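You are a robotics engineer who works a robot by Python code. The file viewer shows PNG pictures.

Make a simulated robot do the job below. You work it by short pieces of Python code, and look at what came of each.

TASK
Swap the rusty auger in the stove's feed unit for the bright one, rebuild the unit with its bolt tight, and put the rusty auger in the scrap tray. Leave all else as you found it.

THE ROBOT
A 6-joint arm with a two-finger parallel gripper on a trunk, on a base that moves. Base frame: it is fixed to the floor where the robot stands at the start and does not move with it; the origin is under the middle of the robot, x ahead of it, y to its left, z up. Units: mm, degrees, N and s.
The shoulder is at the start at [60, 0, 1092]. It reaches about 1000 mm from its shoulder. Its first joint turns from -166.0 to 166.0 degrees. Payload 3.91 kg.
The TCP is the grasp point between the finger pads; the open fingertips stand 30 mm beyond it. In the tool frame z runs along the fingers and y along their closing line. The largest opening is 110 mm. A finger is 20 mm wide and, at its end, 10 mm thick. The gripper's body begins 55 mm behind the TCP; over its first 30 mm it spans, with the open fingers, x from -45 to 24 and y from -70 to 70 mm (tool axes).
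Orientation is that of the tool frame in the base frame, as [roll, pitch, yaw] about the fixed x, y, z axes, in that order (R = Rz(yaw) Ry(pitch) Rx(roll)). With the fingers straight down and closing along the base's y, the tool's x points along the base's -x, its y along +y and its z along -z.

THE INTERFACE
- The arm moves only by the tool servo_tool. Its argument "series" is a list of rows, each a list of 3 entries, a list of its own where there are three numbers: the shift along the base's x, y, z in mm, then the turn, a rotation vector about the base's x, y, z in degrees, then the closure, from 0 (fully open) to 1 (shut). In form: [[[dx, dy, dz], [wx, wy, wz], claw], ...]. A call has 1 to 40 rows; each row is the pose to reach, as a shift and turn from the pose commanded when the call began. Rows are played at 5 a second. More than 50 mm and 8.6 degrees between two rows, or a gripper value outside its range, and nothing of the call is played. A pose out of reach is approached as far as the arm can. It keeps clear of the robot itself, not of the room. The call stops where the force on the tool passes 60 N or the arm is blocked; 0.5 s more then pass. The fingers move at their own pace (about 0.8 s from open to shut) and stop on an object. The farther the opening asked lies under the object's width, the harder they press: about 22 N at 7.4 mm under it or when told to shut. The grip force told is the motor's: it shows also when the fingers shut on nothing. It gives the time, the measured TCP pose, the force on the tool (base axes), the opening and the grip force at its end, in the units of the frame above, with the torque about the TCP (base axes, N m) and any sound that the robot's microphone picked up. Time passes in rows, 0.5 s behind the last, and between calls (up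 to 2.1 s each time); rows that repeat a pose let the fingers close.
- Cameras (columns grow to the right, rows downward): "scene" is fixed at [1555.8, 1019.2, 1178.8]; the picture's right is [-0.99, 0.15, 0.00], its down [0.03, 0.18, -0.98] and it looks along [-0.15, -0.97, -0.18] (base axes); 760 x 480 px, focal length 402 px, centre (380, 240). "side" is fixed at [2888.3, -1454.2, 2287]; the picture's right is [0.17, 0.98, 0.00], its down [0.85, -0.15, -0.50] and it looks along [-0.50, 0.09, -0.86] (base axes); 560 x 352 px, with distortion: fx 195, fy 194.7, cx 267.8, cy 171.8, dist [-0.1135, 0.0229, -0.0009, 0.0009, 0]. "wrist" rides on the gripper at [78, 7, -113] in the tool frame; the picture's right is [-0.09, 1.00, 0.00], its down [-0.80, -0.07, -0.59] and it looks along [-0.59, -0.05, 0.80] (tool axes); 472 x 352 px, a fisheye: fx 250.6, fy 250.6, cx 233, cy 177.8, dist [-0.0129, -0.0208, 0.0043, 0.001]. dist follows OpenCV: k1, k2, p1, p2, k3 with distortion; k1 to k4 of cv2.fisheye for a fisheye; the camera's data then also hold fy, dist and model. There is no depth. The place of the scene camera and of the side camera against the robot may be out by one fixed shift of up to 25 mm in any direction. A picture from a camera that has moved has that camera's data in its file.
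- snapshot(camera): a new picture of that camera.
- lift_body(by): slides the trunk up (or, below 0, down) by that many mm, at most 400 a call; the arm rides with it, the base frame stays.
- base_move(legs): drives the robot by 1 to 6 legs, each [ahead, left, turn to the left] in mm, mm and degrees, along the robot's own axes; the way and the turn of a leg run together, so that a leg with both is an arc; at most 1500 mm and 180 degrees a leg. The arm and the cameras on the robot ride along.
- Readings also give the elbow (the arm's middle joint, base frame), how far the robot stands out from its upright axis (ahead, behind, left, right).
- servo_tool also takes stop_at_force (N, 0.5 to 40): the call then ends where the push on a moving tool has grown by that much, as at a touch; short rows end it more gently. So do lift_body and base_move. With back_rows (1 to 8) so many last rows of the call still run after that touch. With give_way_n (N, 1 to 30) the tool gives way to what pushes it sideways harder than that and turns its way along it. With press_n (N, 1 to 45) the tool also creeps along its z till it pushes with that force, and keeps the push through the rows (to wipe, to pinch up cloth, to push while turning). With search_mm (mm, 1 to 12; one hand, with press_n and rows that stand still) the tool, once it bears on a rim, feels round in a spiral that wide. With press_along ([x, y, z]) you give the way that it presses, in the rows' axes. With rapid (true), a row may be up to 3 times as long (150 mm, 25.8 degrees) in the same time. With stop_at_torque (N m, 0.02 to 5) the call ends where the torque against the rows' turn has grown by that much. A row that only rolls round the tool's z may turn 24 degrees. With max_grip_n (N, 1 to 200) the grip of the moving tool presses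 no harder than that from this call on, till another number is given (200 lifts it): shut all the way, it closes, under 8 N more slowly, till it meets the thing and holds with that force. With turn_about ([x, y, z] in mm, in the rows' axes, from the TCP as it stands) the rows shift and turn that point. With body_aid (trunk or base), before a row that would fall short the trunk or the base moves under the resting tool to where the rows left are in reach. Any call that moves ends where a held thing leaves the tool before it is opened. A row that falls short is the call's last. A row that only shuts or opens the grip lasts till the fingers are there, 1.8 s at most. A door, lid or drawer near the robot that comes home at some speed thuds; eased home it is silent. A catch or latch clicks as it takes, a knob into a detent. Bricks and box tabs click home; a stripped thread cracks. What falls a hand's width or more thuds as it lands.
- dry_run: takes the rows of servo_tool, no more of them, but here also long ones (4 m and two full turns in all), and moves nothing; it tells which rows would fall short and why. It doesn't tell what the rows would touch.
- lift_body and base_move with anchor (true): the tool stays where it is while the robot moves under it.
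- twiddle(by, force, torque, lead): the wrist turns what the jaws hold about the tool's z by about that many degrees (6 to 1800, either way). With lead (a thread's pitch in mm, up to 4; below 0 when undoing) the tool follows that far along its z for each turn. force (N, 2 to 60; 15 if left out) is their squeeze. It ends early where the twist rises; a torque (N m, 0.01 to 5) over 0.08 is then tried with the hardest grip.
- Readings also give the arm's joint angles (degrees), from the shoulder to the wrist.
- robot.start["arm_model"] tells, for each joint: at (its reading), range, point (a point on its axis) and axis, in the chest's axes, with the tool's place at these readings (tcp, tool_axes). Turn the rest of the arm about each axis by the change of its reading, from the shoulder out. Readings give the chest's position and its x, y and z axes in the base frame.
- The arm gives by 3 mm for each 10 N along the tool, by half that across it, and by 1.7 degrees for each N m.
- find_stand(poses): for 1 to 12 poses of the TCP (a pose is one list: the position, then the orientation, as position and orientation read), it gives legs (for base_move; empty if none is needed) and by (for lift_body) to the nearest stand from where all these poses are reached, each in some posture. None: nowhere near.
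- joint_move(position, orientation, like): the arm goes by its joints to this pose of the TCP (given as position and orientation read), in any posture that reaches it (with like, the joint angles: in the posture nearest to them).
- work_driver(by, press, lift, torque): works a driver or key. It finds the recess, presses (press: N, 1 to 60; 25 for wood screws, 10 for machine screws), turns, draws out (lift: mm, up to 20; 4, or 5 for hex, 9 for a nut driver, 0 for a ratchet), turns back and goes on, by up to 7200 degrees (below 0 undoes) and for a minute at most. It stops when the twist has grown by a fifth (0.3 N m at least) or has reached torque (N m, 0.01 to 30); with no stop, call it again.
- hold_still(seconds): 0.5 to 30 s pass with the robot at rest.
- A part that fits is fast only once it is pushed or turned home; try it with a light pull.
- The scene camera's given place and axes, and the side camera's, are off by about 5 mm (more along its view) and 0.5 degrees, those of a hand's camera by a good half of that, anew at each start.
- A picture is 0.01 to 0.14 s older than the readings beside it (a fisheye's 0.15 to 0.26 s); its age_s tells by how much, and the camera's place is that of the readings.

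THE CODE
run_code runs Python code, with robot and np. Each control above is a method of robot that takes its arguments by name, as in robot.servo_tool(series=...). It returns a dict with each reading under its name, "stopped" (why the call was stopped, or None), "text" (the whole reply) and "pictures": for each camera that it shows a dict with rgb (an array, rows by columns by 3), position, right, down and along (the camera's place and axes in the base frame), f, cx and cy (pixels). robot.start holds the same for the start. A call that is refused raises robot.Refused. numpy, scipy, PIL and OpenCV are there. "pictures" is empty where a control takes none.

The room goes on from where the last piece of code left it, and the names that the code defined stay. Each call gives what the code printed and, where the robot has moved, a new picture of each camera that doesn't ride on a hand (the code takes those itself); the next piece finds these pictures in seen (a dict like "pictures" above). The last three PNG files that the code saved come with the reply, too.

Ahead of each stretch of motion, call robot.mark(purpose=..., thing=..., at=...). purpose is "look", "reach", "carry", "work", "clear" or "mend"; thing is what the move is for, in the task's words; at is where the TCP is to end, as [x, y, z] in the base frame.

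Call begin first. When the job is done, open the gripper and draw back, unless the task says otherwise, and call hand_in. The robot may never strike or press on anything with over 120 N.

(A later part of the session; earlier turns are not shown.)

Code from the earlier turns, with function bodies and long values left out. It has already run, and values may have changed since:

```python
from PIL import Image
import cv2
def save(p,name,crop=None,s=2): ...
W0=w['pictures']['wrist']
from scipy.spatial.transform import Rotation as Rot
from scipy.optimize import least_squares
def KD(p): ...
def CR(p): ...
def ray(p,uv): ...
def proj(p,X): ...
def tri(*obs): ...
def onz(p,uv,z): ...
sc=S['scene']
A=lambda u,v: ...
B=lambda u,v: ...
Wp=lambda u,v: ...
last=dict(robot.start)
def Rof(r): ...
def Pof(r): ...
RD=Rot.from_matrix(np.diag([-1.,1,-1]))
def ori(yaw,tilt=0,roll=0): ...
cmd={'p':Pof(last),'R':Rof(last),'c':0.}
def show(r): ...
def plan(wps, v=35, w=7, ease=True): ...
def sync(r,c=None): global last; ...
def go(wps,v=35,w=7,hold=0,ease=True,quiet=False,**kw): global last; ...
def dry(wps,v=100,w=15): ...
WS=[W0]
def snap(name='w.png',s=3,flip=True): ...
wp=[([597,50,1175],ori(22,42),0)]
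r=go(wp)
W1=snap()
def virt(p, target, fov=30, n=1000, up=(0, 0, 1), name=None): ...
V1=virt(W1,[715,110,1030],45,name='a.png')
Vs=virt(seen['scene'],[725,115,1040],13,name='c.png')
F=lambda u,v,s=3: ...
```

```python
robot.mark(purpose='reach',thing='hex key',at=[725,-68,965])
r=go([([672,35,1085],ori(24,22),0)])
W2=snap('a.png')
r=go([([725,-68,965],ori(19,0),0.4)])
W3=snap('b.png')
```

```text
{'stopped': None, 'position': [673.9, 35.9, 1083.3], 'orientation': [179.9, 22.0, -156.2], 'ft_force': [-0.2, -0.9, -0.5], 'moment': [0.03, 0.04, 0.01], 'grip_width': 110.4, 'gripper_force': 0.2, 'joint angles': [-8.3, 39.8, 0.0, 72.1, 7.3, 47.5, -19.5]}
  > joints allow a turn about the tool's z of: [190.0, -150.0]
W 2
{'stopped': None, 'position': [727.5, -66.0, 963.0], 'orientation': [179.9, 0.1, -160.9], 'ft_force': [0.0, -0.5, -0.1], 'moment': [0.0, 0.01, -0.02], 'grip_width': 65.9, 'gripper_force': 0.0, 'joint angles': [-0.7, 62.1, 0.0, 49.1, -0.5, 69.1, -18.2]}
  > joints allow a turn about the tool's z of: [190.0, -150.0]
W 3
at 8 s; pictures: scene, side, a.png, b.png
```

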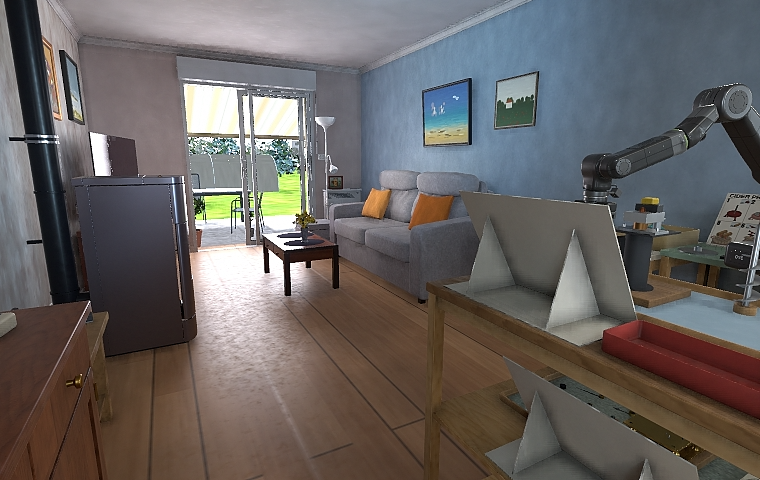

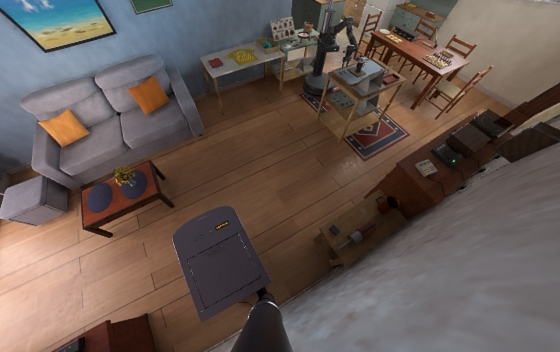

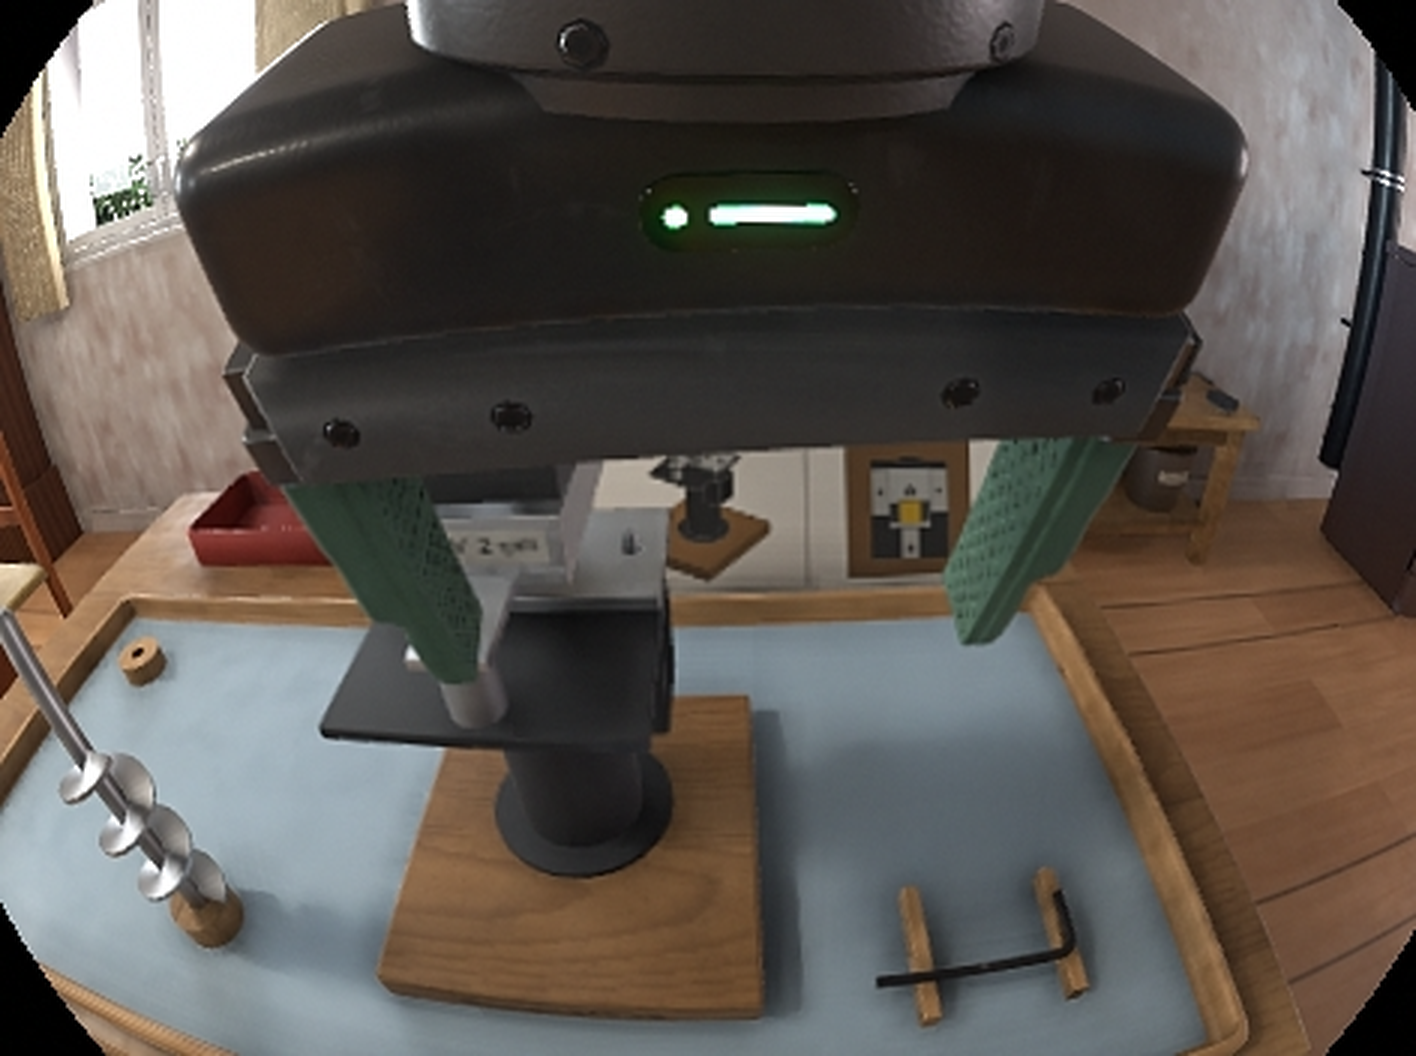

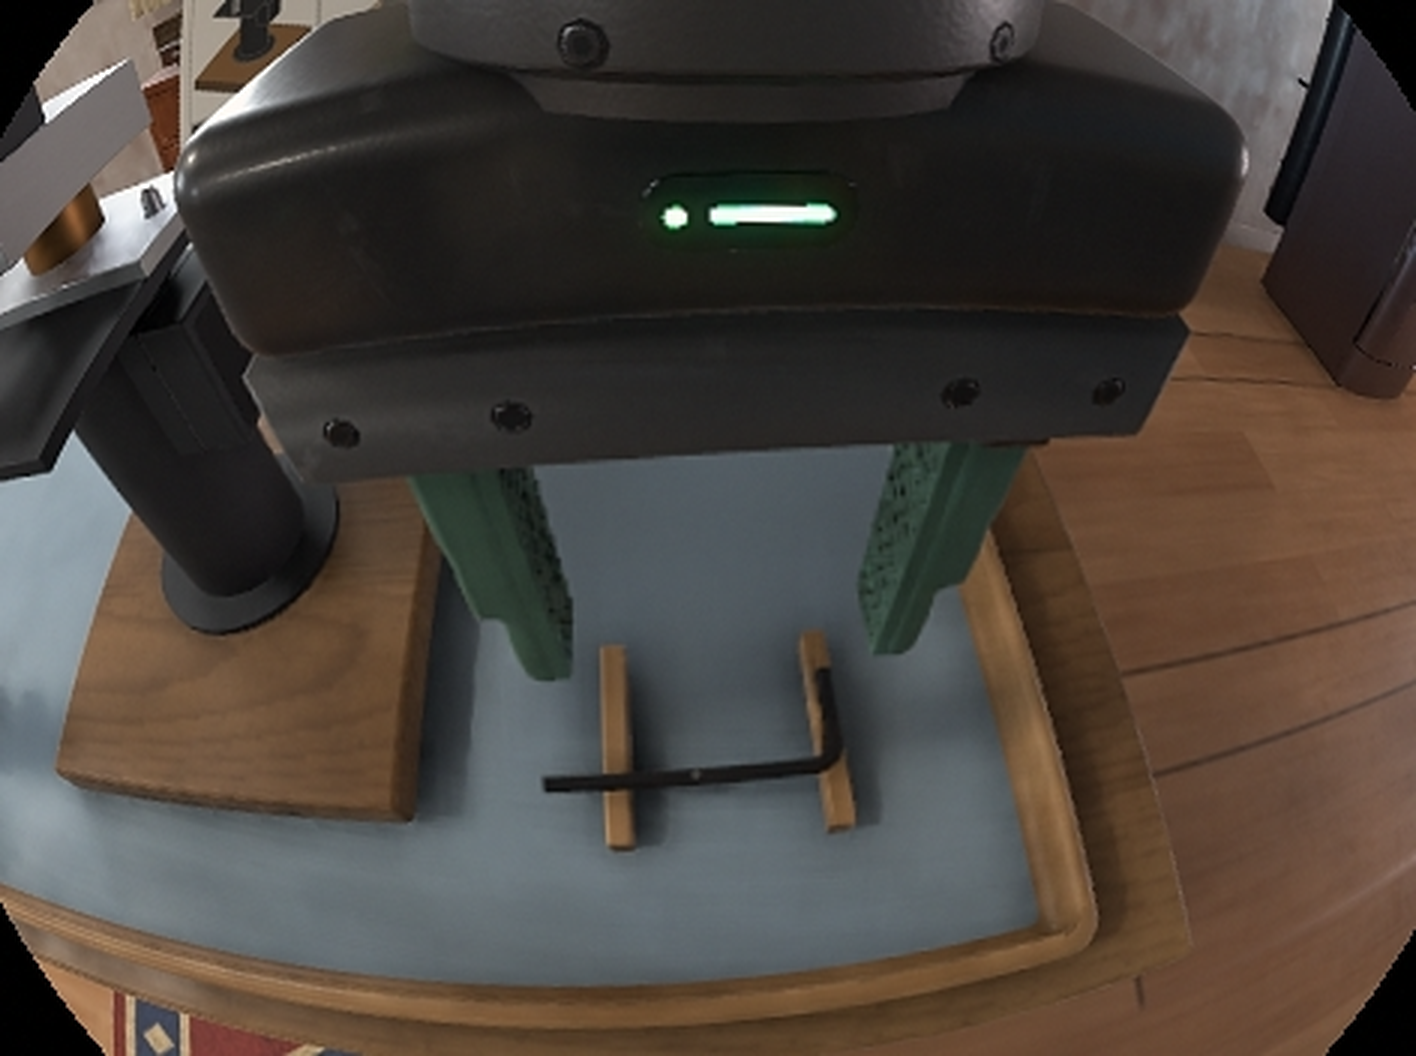

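```python
print('tip',tri((W2,F(877,983)),(W3,F(543,785))))
print('short',tri((W2,F(1058,892)),(W3,F(822,669))))
print('corner',tri((W2,F(1072,953)),(W3,F(836,764))))
print('restL far',tri((W2,F(908,887)),(W3,F(612,647)),(W1,F(961,1036))))
print('restR far',tri((W2,F(1043,869)),(W3,F(809,632)),(W1,F(1070,1009))))
print('board NR top',tri((W2,F(763,1004)),(W3,F(398,810))))
print('board NL top',tri((W2,F(377,974)),(W3,F(55,772)),(W0,F(268,1008,5))))
print('mat NR',tri((W2,F(1207,1044)),(W3,F(1037,921)),(W0,F(1043,845,5))))
print('pin',tri((W2,F(629,533)),(W3,F(147,191))))
from PIL import ImageDraw
def ortho(p,c,z,half,n=600,yaw=19):
    eu=np.array([np.cos(np.radians(yaw)),np.sin(np.radians(yaw)),0]);ev=np.array([-eu[1],eu[0],0])
    u,v=np.meshgrid(np.arange(n),np.arange(n)); k=2*half/n
    X=np.array([c[0],c[1],z])-((v-n/2)*k)[...,None]*eu-((u-n/2)*k)[...,None]*ev
    m=proj(p,X.reshape(-1,3)).reshape(n,n,2).astype(np.float32)
    return cv2.remap(p['rgb'],m[...,0],m[...,1],cv2.INTER_CUBIC)
def gam(im,g=.75): return (255*(im/255.)**g).astype(np.uint8)
Image.fromarray(gam(np.hstack([ortho(p,(735,-60),855,75,700) for p in (W2,W3)]))).save('a.png')
save(gam(W3['rgb'][::-1,::-1].copy()),'b.png',(160,180,320,300),9)
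```

```text
tip (array([703.89, -16.41, 850.35]), array([1.46, 1.46]))
short (array([765.67, -93.29, 851.1 ]), array([1.53, 1.53]))
corner (array([ 734.8 , -103.94,  847.21]), array([1.39, 1.39]))
restL far (array([760.94, -20.26, 843.31]), array([1.51, 2.39, 0.91]))
restR far (array([781.93, -85.83, 846.05]), array([1.21, 2.38, 1.25]))
board NR top (array([680.3 ,  26.74, 852.59]), array([2.38, 2.38]))
board NL top (array([624.61, 187.56, 853.95]), array([2.72, 2.06, 1.16]))
mat NR (array([ 692.82, -181.16,  840.09]), array([0.54, 0.52, 0.17]))
pin (array([ 772.07,  107.69, 1013.55]), array([0.87, 0.87]))
at 8 s; pictures: a.png, b.png
```

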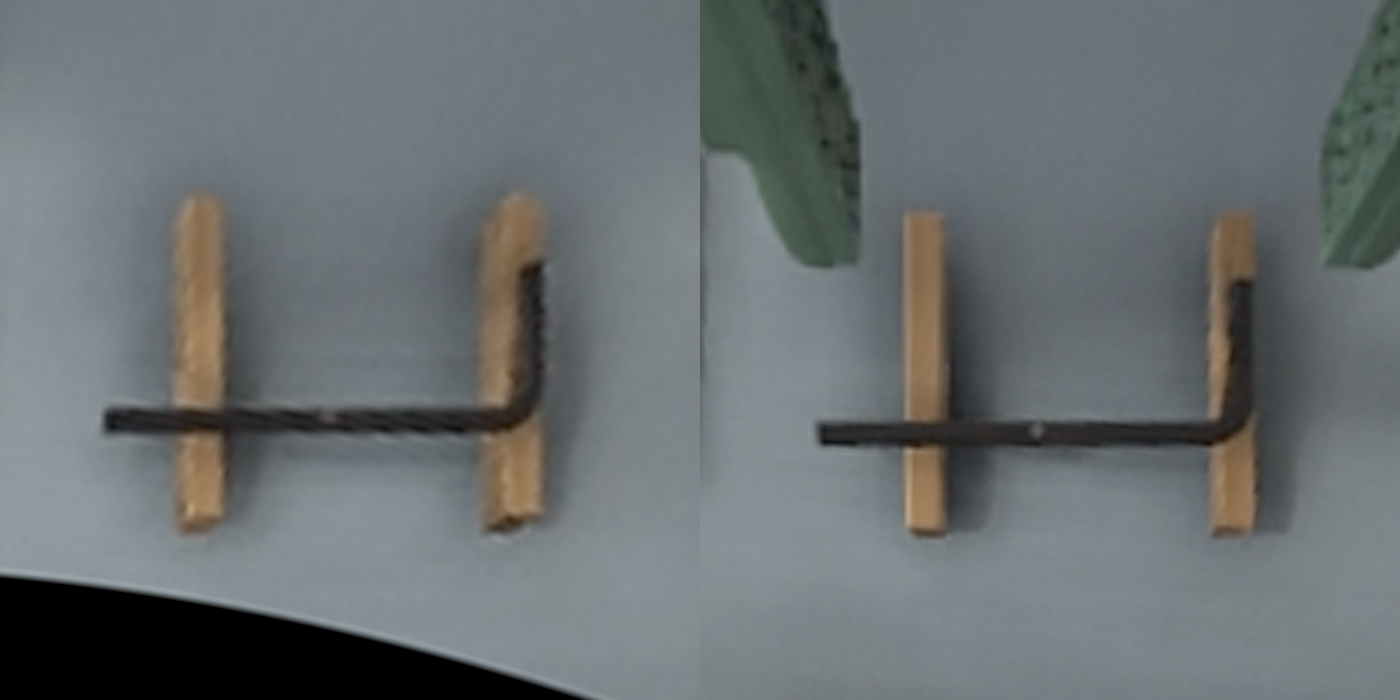

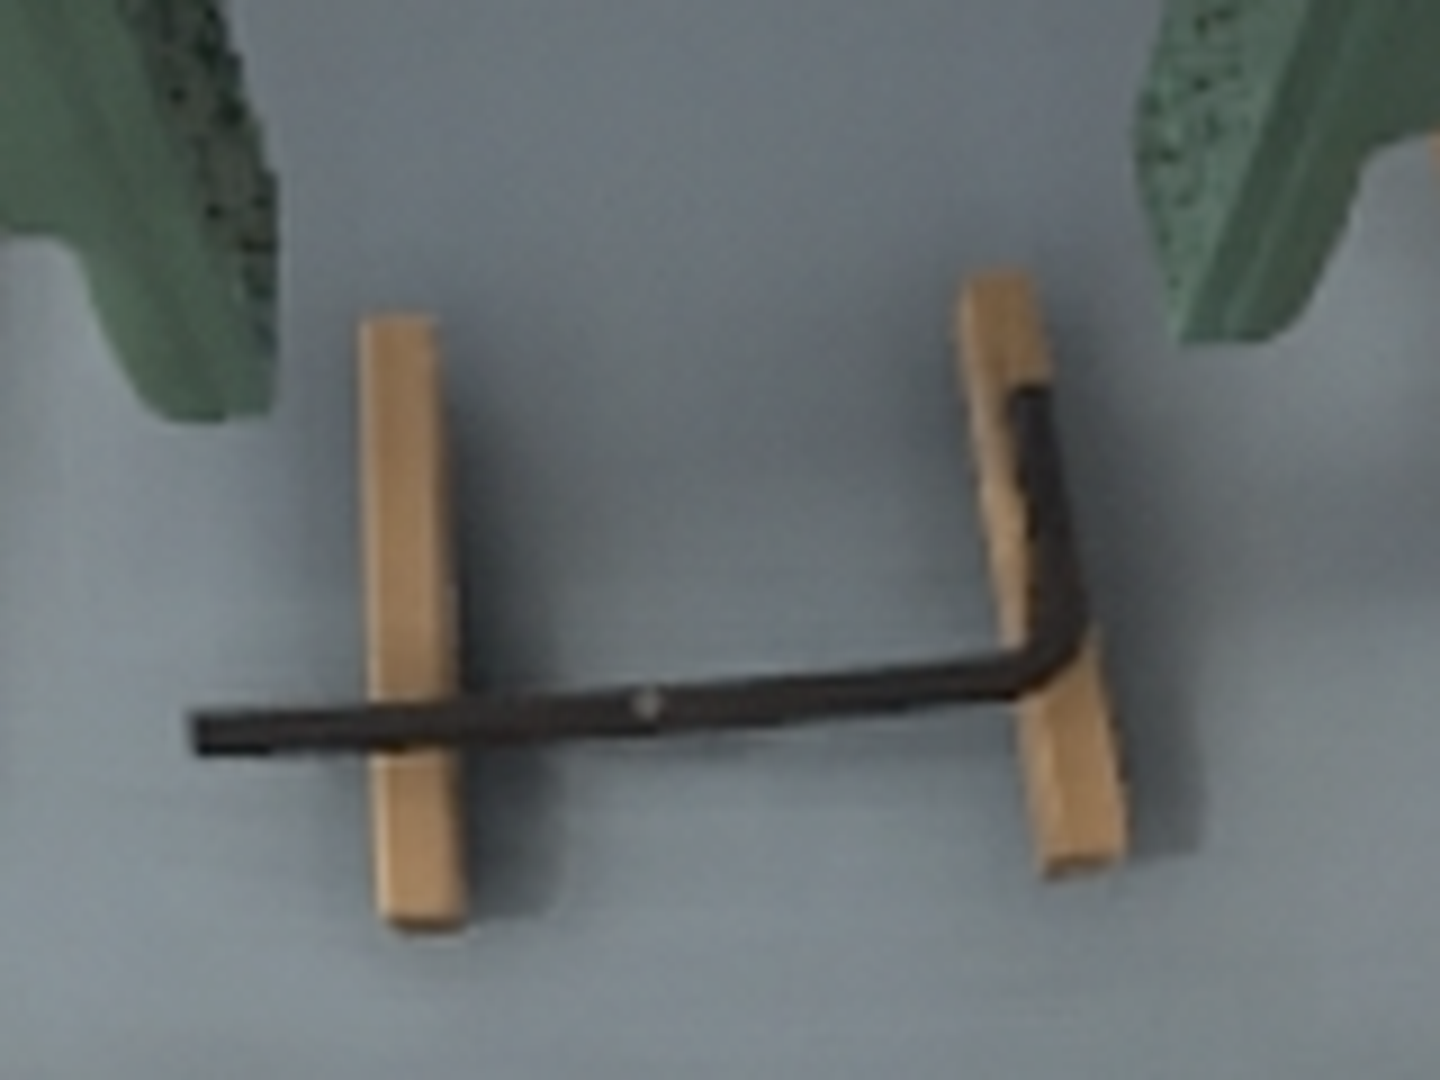

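```python
W4=snap('w.png'); print(W3['position'],W4['position'],W3['along']*100,W4['along']*100)
g=lambda p:cv2.cvtColor(p['rgb'],cv2.COLOR_RGB2GRAY).astype(np.float32)
print(cv2.phaseCorrelate(g(W3)[50:120,170:310],g(W4)[50:120,170:310]))
for p in WS[1:]:
    print(p['tR'].inv().apply(p['position']-p['tp']), (p['tR'].inv()*Rot.from_matrix(CR(p))).as_rotvec(degrees=True))
print('holder',tri((W2,F(139,652)),(W1,F(233,860))), onz(W2,F(139,652),855))
print('auger top',tri((W2,F(3,612)),(W1,F(196,808))))
print('auger foot',tri((W2,F(203,905)),(W0,F(108,1050,5))))
for uv in [(272,762),(317,716),(512,780),(528,720)]: print('tray',onz(W1,F(*uv),878))
for uv in [(603,331),(638,320)]: print('tray sc',onz(sc,uv,885))
am=robot.start['arm_model']; q0=np.array(am['at']); JI=[0,1,3,4,5,6]
def fk(q):
    R=Rot.identity();t=np.zeros(3);pts=[]
    for i in JI:
        a=np.array(am['axis'][i]);pt=np.array(am['point'][i]);Ri=Rot.from_rotvec(a*np.radians(q[i]-q0[i]))
        pts.append(R.apply(pt)+t); t=t+R.apply(pt-Ri.apply(pt));R=R*Ri
    return R.apply(am['tcp'])+t,R*Rot.from_matrix(np.array(am['tool_axes']).T),pts
def ik(p,R,q,cp,cR):
    pl=cR.inv().apply(np.array(p)-cp);Rl=cR.inv()*R;q=np.array(q,float)
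    def f(x):
        q[JI]=x;a,b,_=fk(q);return np.r_[a-pl,(b*Rl.inv()).as_rotvec()*300]
    s=least_squares(f,q[JI].copy());q[JI]=s.x;return q,np.linalg.norm(s.fun)
cR=Rot.from_matrix(np.array(last['chest axes']).T);cp=np.array(last['chest position'])
print(cR.apply(fk(last['joint angles'])[0])+cp,last['position'],cp,last['chest axes'],last['robot x, y, heading'])
virt(seen['side'],[200,0,900],38,name='a.png')
```

```text
W 4
[ 653.   -85.4 1076.9] [ 653.   -85.4 1076.9] [ 57.68  14.5  -80.39] [ 57.68  14.5  -80.39]
((0.005378361677898624, -0.002223159689208387), 0.9812032089189247)
[  77.86    7.06 -114.15] [-27.71 -30.14  91.48]
[  76.46    8.78 -113.39] [-27.58 -30.28  91.52]
[  76.55    6.24 -114.02] [-27.49 -30.14  91.48]
[  76.55    6.24 -114.02] [-27.49 -30.14  91.48]
holder (array([726.15, 533.57, 858.08]), array([1.48, 1.48])) [726.51 536.3  855.  ]
auger top (array([ 607.64,  308.08, 1042.1 ]), array([0.31, 0.31]))
auger foot (array([604.39, 305.65, 850.07]), array([0.48, 0.48]))
tray [849.82 608.92 878.  ]
tray [951.52 645.47 878.  ]
tray [922.77 361.58 878.  ]
tray [1029.93  410.37  878.  ]
tray sc [1054.93  402.66  885.  ]
tray sc [951.65 365.02 885.  ]
[735.79 -58.54 955.23] [727.5, -66.0, 963.0] [  -6.9   -9.9 1095.6] [[1.0, 0.0, 0.0067], [-0.0001, 1.0, 0.0086], [-0.0067, -0.0086, 0.9999]] [0.5, -0.9, 0.0]
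at 8 s; pictures: w.png, a.png
```

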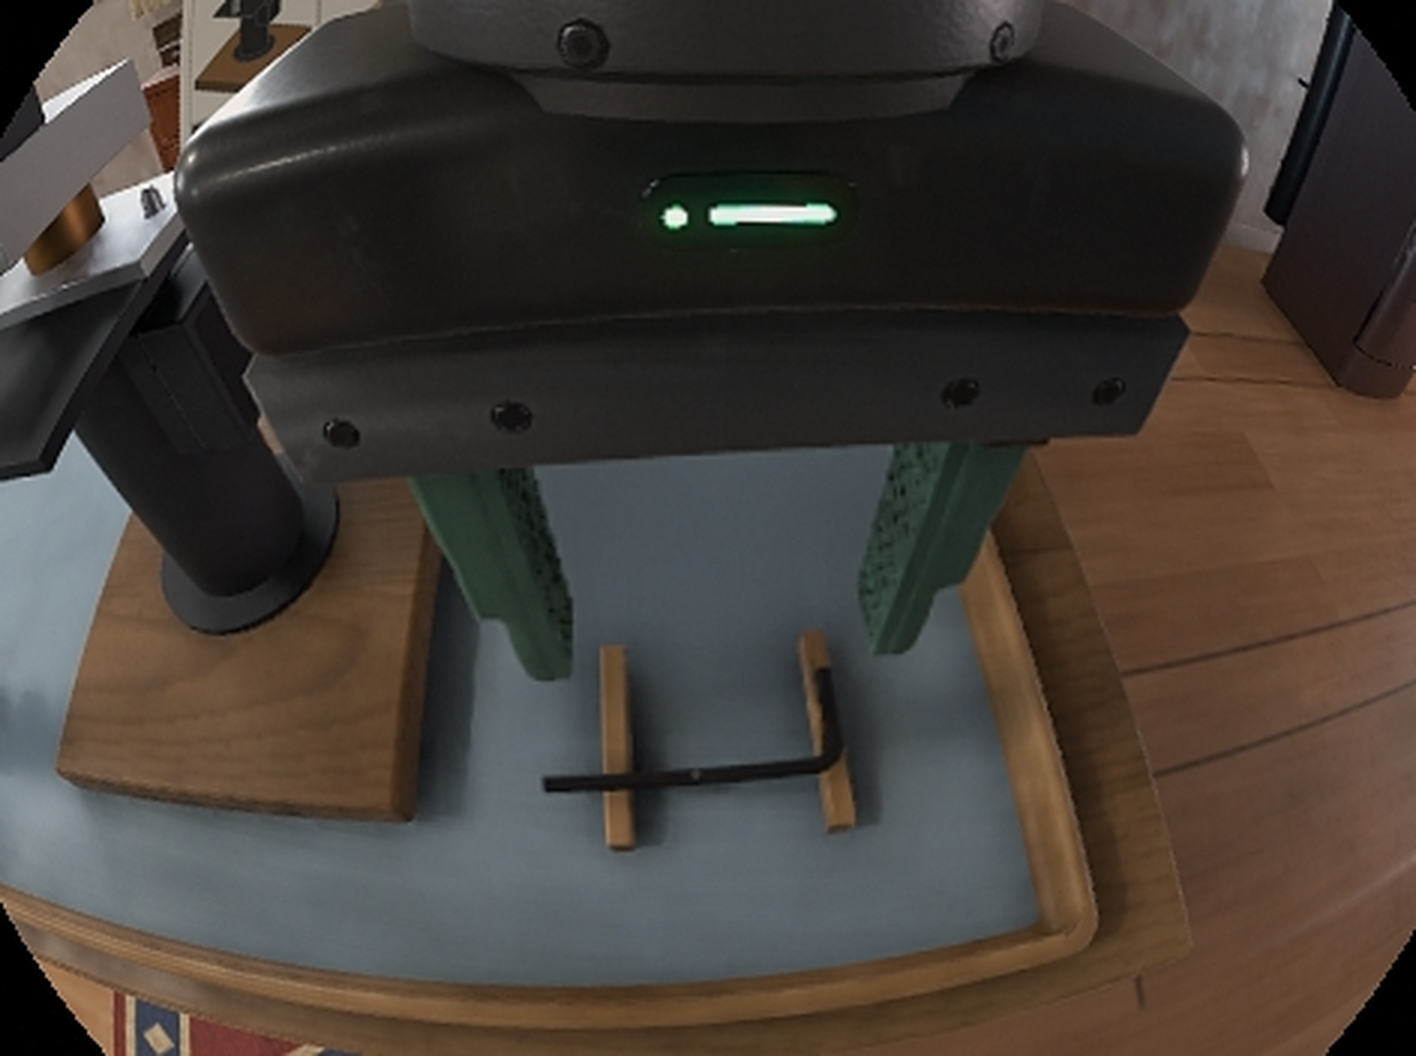

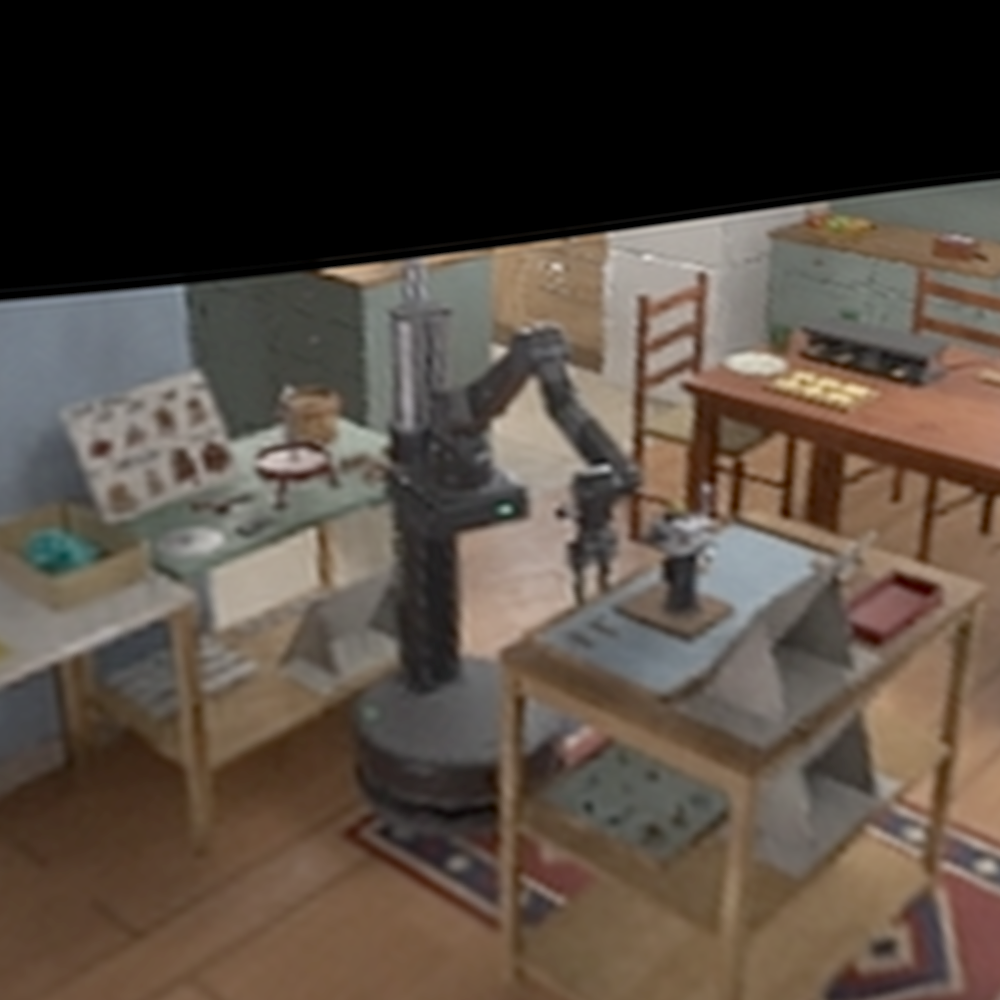

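```python
YA=19.;eu=np.array([np.cos(np.radians(YA)),np.sin(np.radians(YA)),0]);ev=np.array([-eu[1],eu[0],0]);ez=np.array([0,0,1.])
T=lambda u,v,z:u*eu+v*ev+z*ez
U=lambda X:np.array([np.dot(X,eu),np.dot(X,ev),np.dot(X,ez)])
for p,c in zip(WS[:4],[[447.1,-223.7,1142.2],[597,50,1175],[672,35,1085],[725,-68,965]]):
    Rt=Rot.from_matrix(CR(p))*Rot.from_rotvec([-27.6,-30.18,91.5],degrees=True).inv()
    print(p['position']-Rt.apply([77.5,7.3,-113.5])-c)
def az(a): return np.cos(np.radians(a))*eu+np.sin(np.radians(a))*ev
bolt=np.array([686,119,1032.])
def keyposes(tilt,N,a=48):
    Rp=ori(YA,tilt,-90); 
    K0=np.array([eu,ev,ez]).T; K1=np.array([-ez,az(N+90),az(N)]).T
    Ru=Rot.from_matrix(K1@K0.T)*Rp
    return Rp,Ru,bolt+30*ez+a*az(N+90)-Ru.apply([0,0,23])
print('tool x at pick',U(ori(YA,20,-90).apply([1,0,0])))
def chest(u,v,h,dz):
    Rz=Rot.from_euler('z',h,degrees=True);return T(u,v,0)+Rz.apply(cp)+dz*ez,Rz*cR
for st in [(0,0,0,0),(0,0,0,-250),(150,0,19,0),(150,0,19,-250),(150,100,19,0),(150,-120,19,0)]:
    c=chest(*st);print(st)
    Rp=ori(YA,20,-90);print(' pick',*ik([715,-62,872],Rp,[0,50,0,70,0,50,-90],*c))
    for N in (130,160,190,215):
        _,Ru,pu=keyposes(20,N)
        for qq in ([0,20,0,110,0,-40,90],): print(' N',N,*ik(pu,Ru,qq,*c))
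    for nm,p in [('holder',[726,535,890]),('lift',[755,145,1230]),('bright',[606,307,1230]),('bright',[606,307,1030])]:
        print(' ',nm,*ik(p,ori(YA),[0,50,0,70,0,50,0],*c))
```

```text
[-0.19  0.86 -0.31]
[ 0.    2.22 -2.04]
[ 2.35  2.5  -1.31]
[ 3.59  1.2  -1.6 ]
tool x at pick [-0. -1. -0.]
(0, 0, 0, 0)
 pick [   2.09   61.06    0.     68.26   13.28   32.55 -121.16] 6.128814131016995e-13
 N 130 [-24.88  40.49   0.    87.12  86.22 -51.24  32.83] 1.2690152269416064e-12
 N 160 [-17.56  38.11   0.    97.87  36.53 -30.19  63.93] 1.9963309900697755e-12
 N 190 [ -2.85  43.16   0.   101.74 -39.94 -40.17 113.11] 8.616134400734026e-13
 N 215 [  7.8   50.27   0.    89.3  -81.94 -56.79 133.04] 7.061813527995394e-13
  holder [-43.47  96.39   0.   -14.49  -0.2   93.26  24.46] 44.468695177634906
  lift [-17.08  61.43   0.     5.6    0.01 112.9   -1.91] 8.029633291049091e-14
  bright [-35.41  43.13   0.    39.62  -0.01  97.18  16.42] 5.592498736462139e-13
  bright [-35.41  50.37   0.    59.41  -0.02  70.15  16.43] 1.2983670220140042e-10
(0, 0, 0, -250)
 pick [   2.     41.67    0.     60.03    8.2    59.72 -113.98] 4.1249249115121757e-10
 N 130 [-21.09  19.9    0.    72.17 113.37 -53.87 -12.5 ] 3.932958444133026e-13
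 N 160 [  -7.7    17.      0.     95.64 -106.93    8.54  200.13] 7.085208612515048e-11
 N 190 [  3.85  22.69   0.    88.72 -93.24 -30.71 171.36] 3.447866529645451e-10
 N 215 [  10.46   33.2     0.     73.12 -104.11  -60.98  171.88] 1.8178341292706431e-09
  holder [-43.64  79.55   0.   -14.47  -0.33 106.8   24.53] 75.43725871047687
  lift [-17.77  55.07   0.   -14.45  -0.39 128.79  -1.5 ] 109.10942441289379
  bright [-35.82  52.08   0.   -14.49  -0.18 137.4   16.68] 55.641677929542126
  bright [-35.42  43.64   0.    30.83  -0.01 105.45  16.42] 1.0088108903753532e-12
(150, 0, 19, 0)
 pick [  30.87   52.02    0.     89.49   26.49   23.31 -143.89] 5.792720437420104e-10
 N 130 [ -7.07  29.     0.   112.3   76.79 -54.11  49.72] 4.827419892901518e-13
 N 160 [  4.82  28.62   0.   123.84  20.83 -43.8   79.99] 1.2316482533432917e-10
 N 190 [ 27.86  34.29   0.   123.76 -45.79 -53.59 106.58] 1.0379313924596114e-11
 N 215 [ 39.23  40.75   0.   110.99 -85.95 -65.09 120.13] 5.1647941153292455e-12
  holder [-27.87  70.35   0.    42.82  -0.01  66.75  27.88] 1.1077895010813643e-09
  lift [ 4.55 33.37  0.   55.49  0.04 91.07 -4.54] 1.2576538261764193e-13
  bright [-19.34  21.32   0.    72.69   0.01  85.91  19.35] 1.6329776780780597e-12
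  bright [-19.35  33.42   0.    90.57   0.01  55.93  19.36] 3.368873549752046e-13
(150, 0, 19, -250)
 pick [  30.26   27.25    0.     82.53   12.48   53.37 -126.23] 2.745197225804837e-13
 N 130 [  0.65  -0.33   0.    93.76 113.13 -50.81 -12.29] 2.999205033633734e-13
 N 160 [  19.87   -2.5     0.    114.05 -100.05    0.42  190.16] 9.607347822875004
 N 190 [ 36.4    6.78   0.   107.54 -93.64 -43.01 165.32] 1.3092187864713851e-11
 N 215 [  42.06   18.41    0.     94.06 -104.34  -71.03  162.21] 6.260443188578469e-13
  holder [-27.87  57.58   0.    27.47  -0.    94.88  27.88] 2.920274673593925e-13
  lift [  4.45  49.49   0.   -14.54   0.05 143.75  -4.4 ] 15.026852378652862
  bright [-19.34  27.6    0.    23.09   0.01 129.25  19.36] 4.2797223787690817e-10
  bright [-19.34  20.38   0.    65.95   0.01  93.6   19.35] 2.2051411747155426e-11
(150, 100, 19, 0)
 pick [  40.01   56.68    0.     77.26   24.1    32.77 -148.85] 5.577765118102819e-13
 N 130 [  8.64  29.91   0.   111.98  60.99 -45.22  55.03] 2.6339280821525715e-13
 N 160 [ 23.51  32.32   0.   121.06  -4.8  -43.51  92.35] 6.246013324994631e-11
 N 190 [ 43.41  38.95   0.   114.39 -65.25 -56.22 115.71] 2.468184914619797e-10
 N 215 [ 49.75  46.26   0.    98.36 -97.72 -70.87 127.59] 8.176878424116273e-13
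  holder [-20.2   66.34   0.    51.88   0.01  61.7   20.21] 1.8713050540428006e-11
  lift [ 14.48  37.37   0.    49.2    0.05  93.37 -14.47] 9.711833006995304e-13
  bright [-7.22 20.12  0.   74.25  0.02 85.56  7.23] 3.477108111067534e-13
  bright [-7.23 32.48  0.   92.19  0.03 55.26  7.23] 1.777131379704641e-09
(150, -120, 19, 0)
 pick [  16.44   48.53    0.    100.51   25.89   12.91 -130.79] 3.02443565556585e-11
 N 130 [-24.79  31.12   0.   107.21  92.7  -65.21  45.13] 1.6434908593195988e-13
 N 160 [-17.15  26.78   0.   120.75  51.65 -46.36  63.45] 4.569249612505961e-13
 N 190 [  2.67  30.57   0.   128.19 -15.74 -49.47  96.02] 1.067472735249483e-12
 N 215 [ 20.78  36.1    0.   121.18 -65.37 -58.76 111.92] 3.521628286096463e-10
  holder [-35.9   79.16   0.    23.21  -0.02  77.56  35.92] 2.2458313010477165e-11
  lift [-7.96 31.89  0.   57.75  0.02 90.29  7.97] 1.299169307104158e-13
  bright [-32.16  26.26   0.    65.97  -0.01  87.69  32.17] 4.774684810244957e-10
  bright [-32.15  37.31   0.    83.75  -0.01  58.87  32.17] 1.697619688354569e-11
at 8 s; pictures: none, as the robot has not moved
```

```python
for st in [(0,0,0,0),(150,0,19,0),(150,0,19,-100),(150,100,19,0),(170,50,19,0),(150,-80,19,0)]:
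    c=chest(*st);print(st)
    qq=[0,30,0,80,-70,80,-150]
    for N in (30,50,70,90,110,130,150):
        _,Ru,pu=keyposes(22,N)
        qq,e=ik(pu,Ru,qq,*c); print(' N',N,qq,round(e,1))
```

```text
(0, 0, 0, 0)
 N 30 [ -26.55   88.39    0.      1.64  -43.26  148.9  -137.66] 0.0
 N 50 [ -30.62   72.34    0.     36.67  -44.21  124.37 -135.29] 0.0
 N 70 [ -33.15   62.51    0.     58.93  -52.38  104.36 -136.74] 0.0
 N 90 [ -33.47   54.27    0.     77.93  -64.26   85.39 -135.95] 0.0
 N 110 [ -30.09   47.39    0.     93.87  -82.43   67.54 -131.91] 0.0
 N 130 [ -21.19   42.21    0.    104.79 -110.47   51.44 -123.31] 0.0
 N 150 [  -7.67   39.17    0.    106.97 -150.37   36.88 -107.23] 0.0
(150, 0, 19, 0)
 N 30 [  -8.67   58.44    0.     63.58  -23.46  122.18 -111.35] 0.0
 N 50 [ -13.34   52.82    0.     77.8   -35.74  108.65 -118.55] 0.0
 N 70 [ -16.55   46.74    0.     92.82  -48.3    94.14 -121.45] 0.0
 N 90 [ -16.91   40.71    0.    107.8   -64.37   79.68 -120.46] 0.0
 N 110 [ -11.53   35.24    0.    121.22  -88.5    66.54 -115.42] 0.0
 N 130 [   3.31   30.97    0.    129.63 -125.21   55.64 -106.94] 0.0
 N 150 [  23.6    28.23    0.    128.46 -171.61   44.93  -93.5 ] 0.0
(150, 0, 19, -100)
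 N 30 [  -8.51   51.46    0.     60.01  -27.02  131.68 -117.14] 0.0
 N 50 [ -13.12   44.9     0.     74.3   -38.89  117.63 -126.22] 0.0
 N 70 [ -16.4    37.58    0.     89.06  -49.85  102.53 -131.37] 0.0
 N 90 [ -17.15   29.88    0.    103.52  -62.55   86.6  -134.  ] 0.0
 N 110 [ -13.04   22.21    0.    116.46  -79.97   69.16 -134.46] 0.0
 N 130 [  -0.05   15.44    0.    125.49 -107.69   48.24 -130.28] 0.0
 N 150 [  23.23   10.8     0.    123.87 -164.06   23.39 -102.09] 0.0
(150, 100, 19, 0)
 N 30 [   0.78   58.8     0.     64.28  -32.31  117.51 -118.9 ] 0.0
 N 50 [  -2.87   52.35    0.     79.99  -44.04  102.29 -123.64] 0.0
 N 70 [  -4.44   45.88    0.     95.74  -57.69   86.77 -124.42] 0.0
 N 90 [  -2.03   39.84    0.    110.48  -77.     71.95 -121.29] 0.0
 N 110 [   7.57   34.82    0.    121.83 -106.65   59.06 -114.1 ] 0.0
 N 130 [  24.94   31.38    0.    125.55 -147.94   47.66 -102.88] 0.0
 N 150 [  40.5    29.67    0.    118.83 -196.22   37.32  -80.88] 0.0
(170, 50, 19, 0)
 N 30 [  -4.14   56.22    0.     69.04  -27.14  117.65 -113.7 ] 0.0
 N 50 [  -8.5    50.47    0.     83.44  -39.23  103.85 -119.42] 0.0
 N 70 [ -11.08   44.42    0.     98.45  -52.56   89.39 -121.08] 0.0
 N 90 [ -10.08   38.55    0.    113.11  -70.65   75.33 -118.82] 0.0
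 N 110 [  -1.96   33.4     0.    125.43  -98.57   63.05 -112.57] 0.0
 N 130 [  16.06   29.63    0.    131.24 -139.44   52.71 -103.21] 0.0
 N 150 [  35.34   27.34    0.    126.64 -187.42   42.18  -86.43] 0.0
(150, -80, 19, 0)
 N 30 [ -15.95   59.41    0.     60.2   -16.26  126.58 -105.22] 0.0
 N 50 [ -21.19   54.4     0.     73.34  -29.35  114.34 -114.69] 0.0
 N 70 [ -25.35   48.64    0.     87.77  -41.5   100.53 -119.48] 0.0
 N 90 [ -27.45   42.65    0.    102.68  -55.54   86.24 -120.32] 0.0
 N 110 [ -25.34   36.93    0.    117.01  -75.32   72.61 -117.19] 0.0
 N 130 [ -15.04   32.06    0.    128.37 -106.17   61.07 -110.22] 0.0
 N 150 [   4.97   28.6     0.    132.16 -149.68   50.96 -100.26] 0.0
at 8 s; pictures: none, as the robot has not moved
```

```python
robot.mark(purpose='reach',thing='hex key',at=[727,-66,963])
r=robot.base_move(legs=[[154,74,0]],anchor=True); show(r); print(r['robot x, y, heading'],r['chest position'],r['chest axes']); sync(r)
W5=snap('w.png')
print(cv2.phaseCorrelate(g(W3)[50:120,170:310],g(W5)[50:120,170:310]))
X=onz(W3,F(697,775),850);print(proj(W5,X)-proj(W3,X))
```

```text
{'stopped': None, 'position': [726.3, -65.2, 962.1], 'orientation': [179.9, 0.0, -160.8], 'ft_force': [-0.3, 0.0, -0.9], 'moment': [0.01, -0.01, -0.03], 'grip_width': 65.9, 'gripper_force': 0.0, 'joint angles': [8.2, 46.3, 0.0, 81.8, 0.0, 51.9, -27.3]}
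[150.4, 75.8, 0.3] [151.7, 74.4, 1096.3] [[1.0, 0.0011, -0.0013], [-0.0011, 1.0, 0.0004], [0.0013, -0.0004, 1.0]]
W 5
((-1.1615598557185933, -0.20228564178135144), 0.8381250769267847)
[[-2.17  2.15]]
at 12 s; pictures: scene, side, w.png
```

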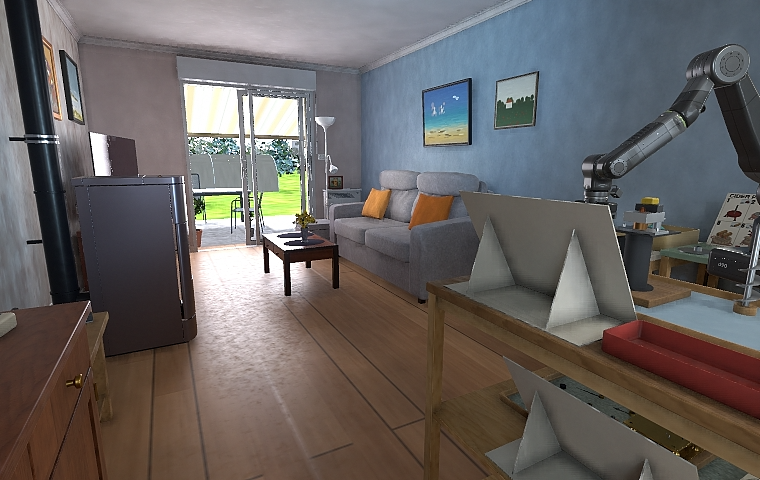

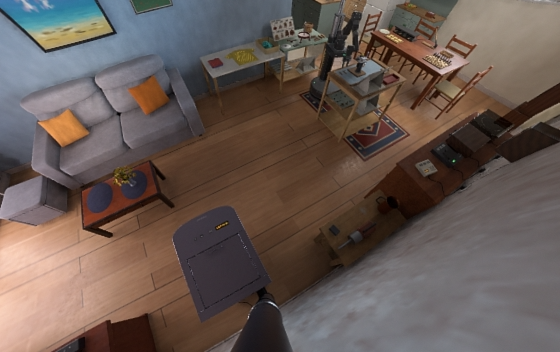

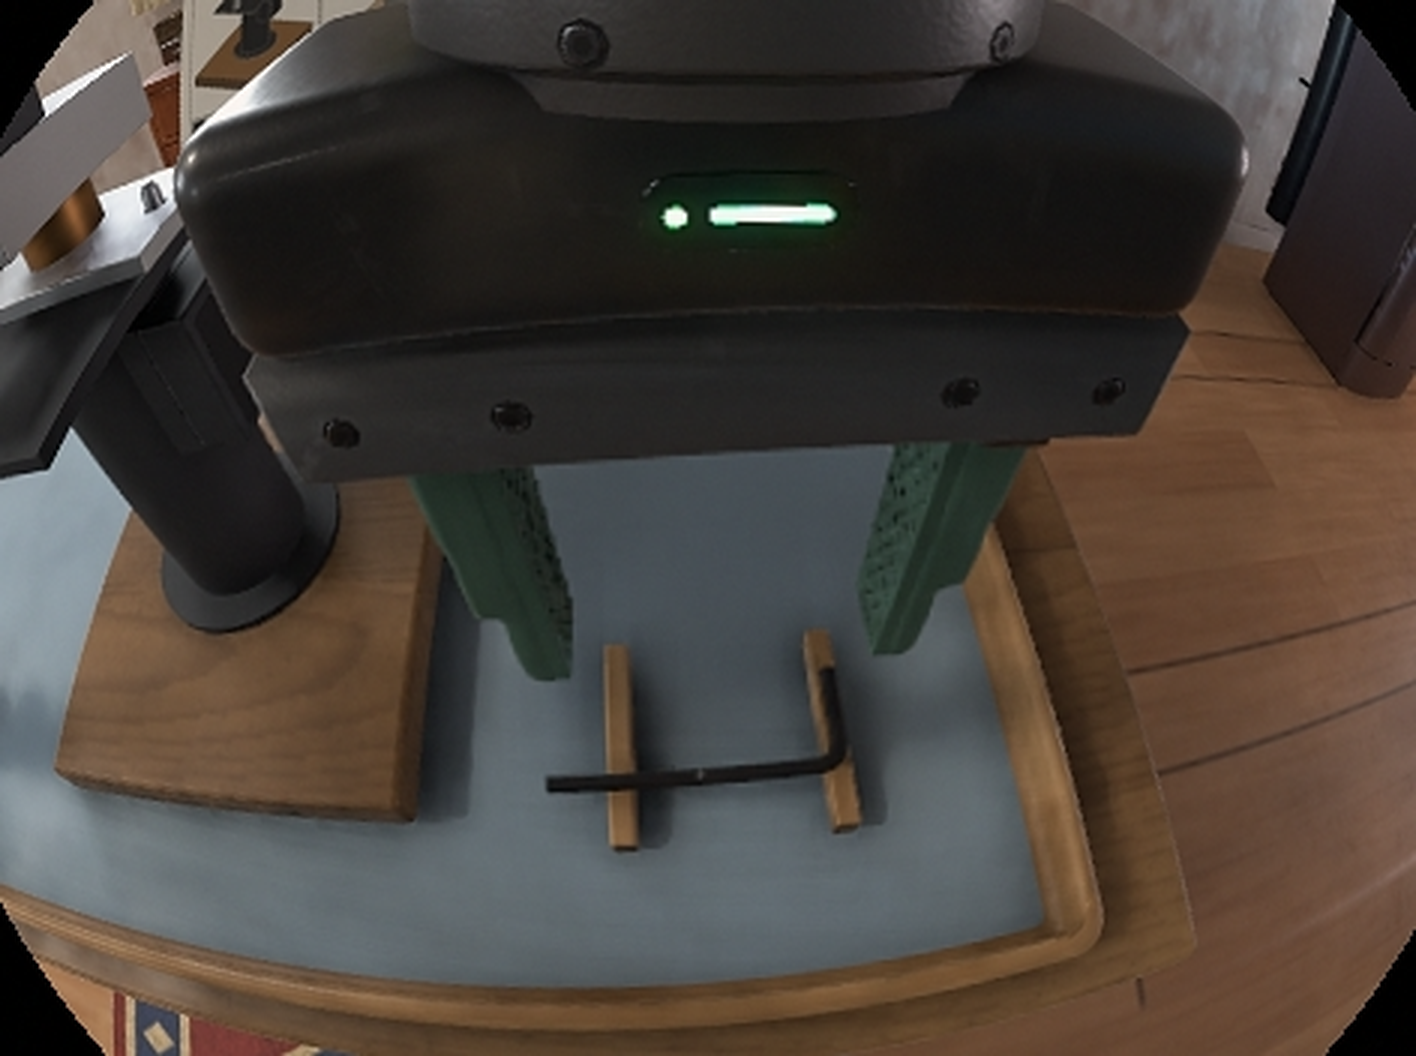

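```python
Rc0=Rot.from_rotvec([-27.6,-30.18,91.5],degrees=True); tc0=np.array([77.5,7.3,-113.5])
def camfrom(pos,R,p=W1):
    M=R.as_matrix(); q=dict(p); q.update(position=np.array(pos),right=M[:,0],down=M[:,1],along=M[:,2]); return q
TC=camfrom(tc0,Rc0)
def C9(u,v,x0,y0,s): return (471-(x0+u/s-.5+.5/s),351-(y0+v/s-.5+.5/s))
for uv,y in [(C9(270,412,160,180,9),33),(C9(1182,342,160,180,9),-33),(F(477,678),55.2),(F(960,641),-55.2),(C9(278,190,160,180,9),33),(C9(1135,140,160,180,9),-33)]:
    o,d=ray(TC,uv);print(o+d*(y-o[1])/d[1], o+d*(30-o[2])/d[2])
for uv in [(547,785),(700,776),(810,767),(828,669),(836,740),(625,780)]: print(U(onz(W5,F(*uv),849)))
Rp=ori(YA,22,-90)
kg=onz(W5,F(700,776),849)
pre=kg-Rp.apply([0,0,23+45])
robot.mark(purpose='reach',thing='hex key',at=list(kg-Rp.apply([0,0,23])))
r=go([(pre,Rp,0.75)],w=8)
W6=snap('w.png')
```

```text
[ 7.33 33.   35.54] [ 9.94 32.05 30.  ]
[ 10.13 -33.    30.18] [ 10.21 -32.95  30.  ]
[ 5.26 55.2  38.28] [ 9.2  52.59 30.  ]
[  7.38 -55.2   34.64] [  9.58 -53.24  30.  ]
[-13.17  33.    38.21] [-8.26 31.61 30.  ]
[ -7.59 -33.    31.06] [ -6.96 -32.71  30.  ]
[ 657.05 -244.15  849.  ]
[ 657.44 -292.35  849.  ]
[ 657.06 -326.86  849.  ]
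[ 690.6  -337.76  849.  ]
[ 665.18 -336.46  849.  ]
[ 657.69 -268.96  849.  ]
{'stopped': None, 'position': [688.6, -70.2, 915.0], 'orientation': [-157.7, 0.1, -71.1], 'ft_force': [-0.4, 0.3, -0.8], 'moment': [0.01, 0.01, 0.01], 'grip_width': 28.0, 'gripper_force': 0.1, 'joint angles': [15.6, 45.2, 0.0, 95.1, 31.7, 24.4, -151.8]}
  > joints allow a turn about the tool's z of: [320.0, -20.0]
W 6
at 15 s; pictures: scene, side, w.png
```

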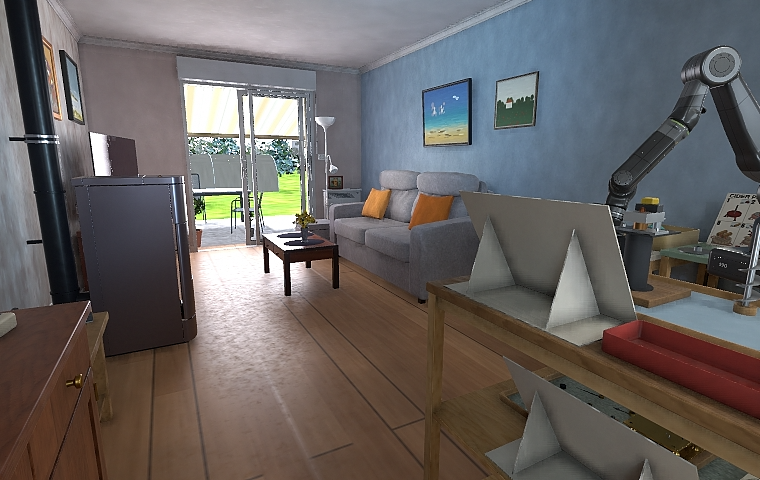

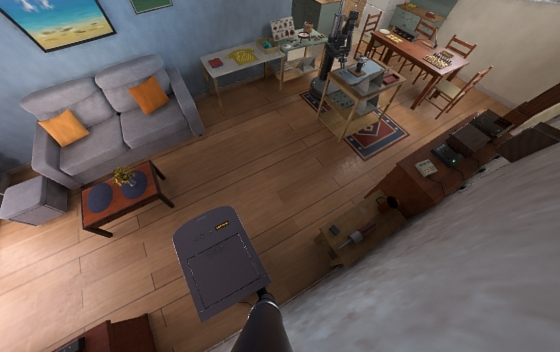

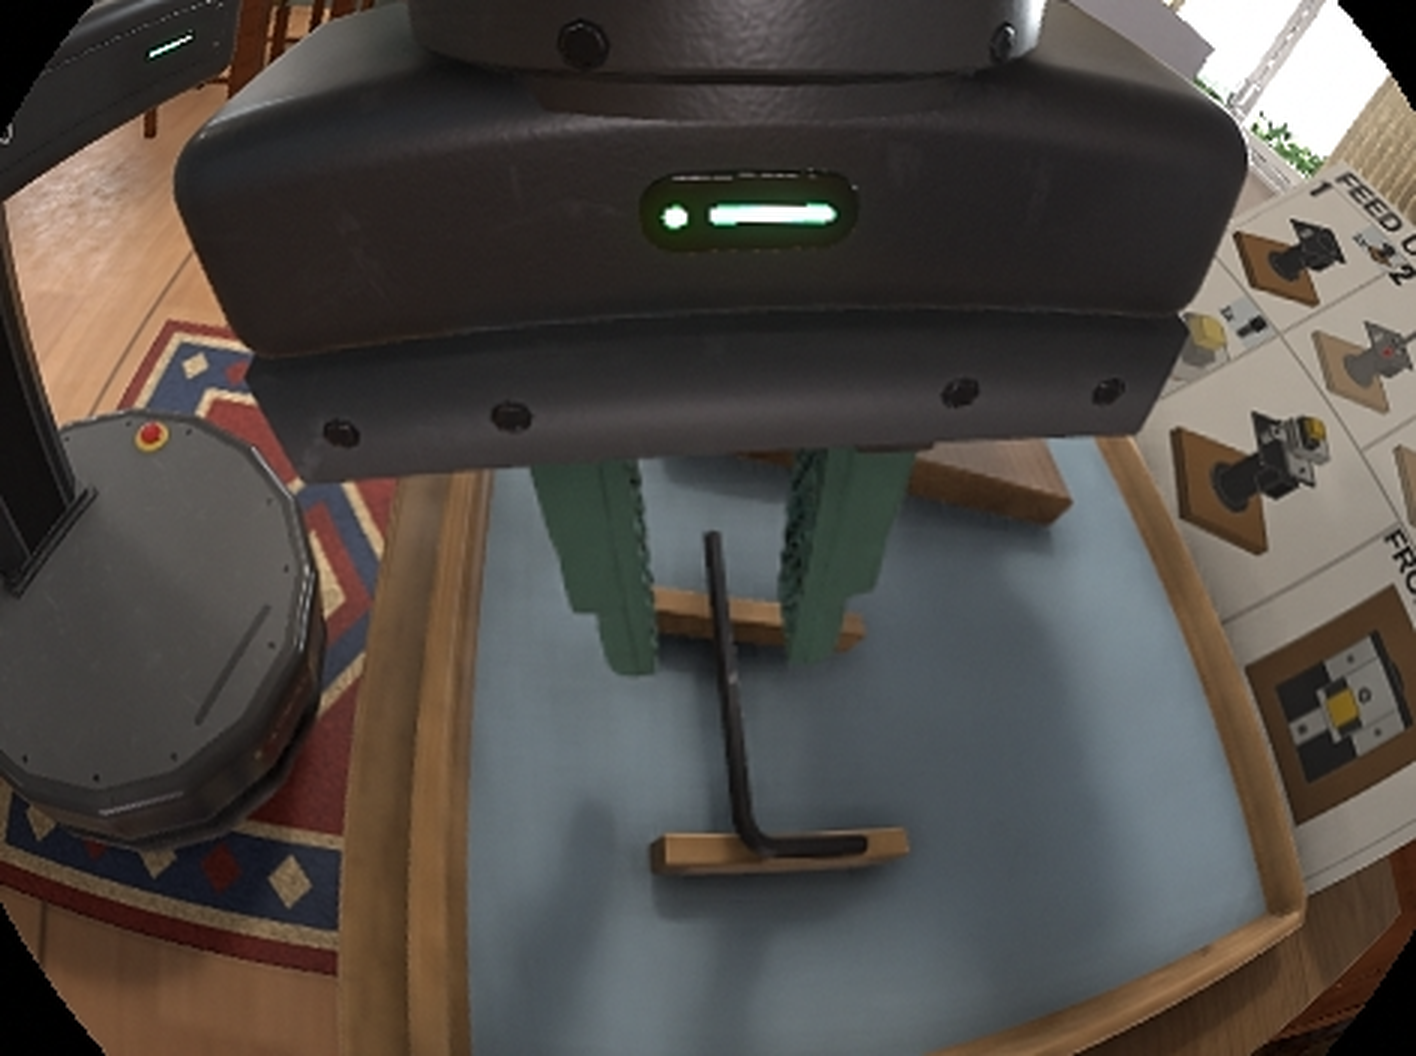

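```python
def crop(p,name,x0,y0,w=160,h=130,s=9): save(gam(p['rgb'][::-1,::-1].copy()),name,(x0,y0,x0+w,y0+h),s)
crop(W6,'a.png',170,170); crop(W5,'b.png',160,180)
virt(W6,T(1010,-120,930),50,name='c.png')
```

```text
at 15 s; pictures: a.png, b.png, c.png
```

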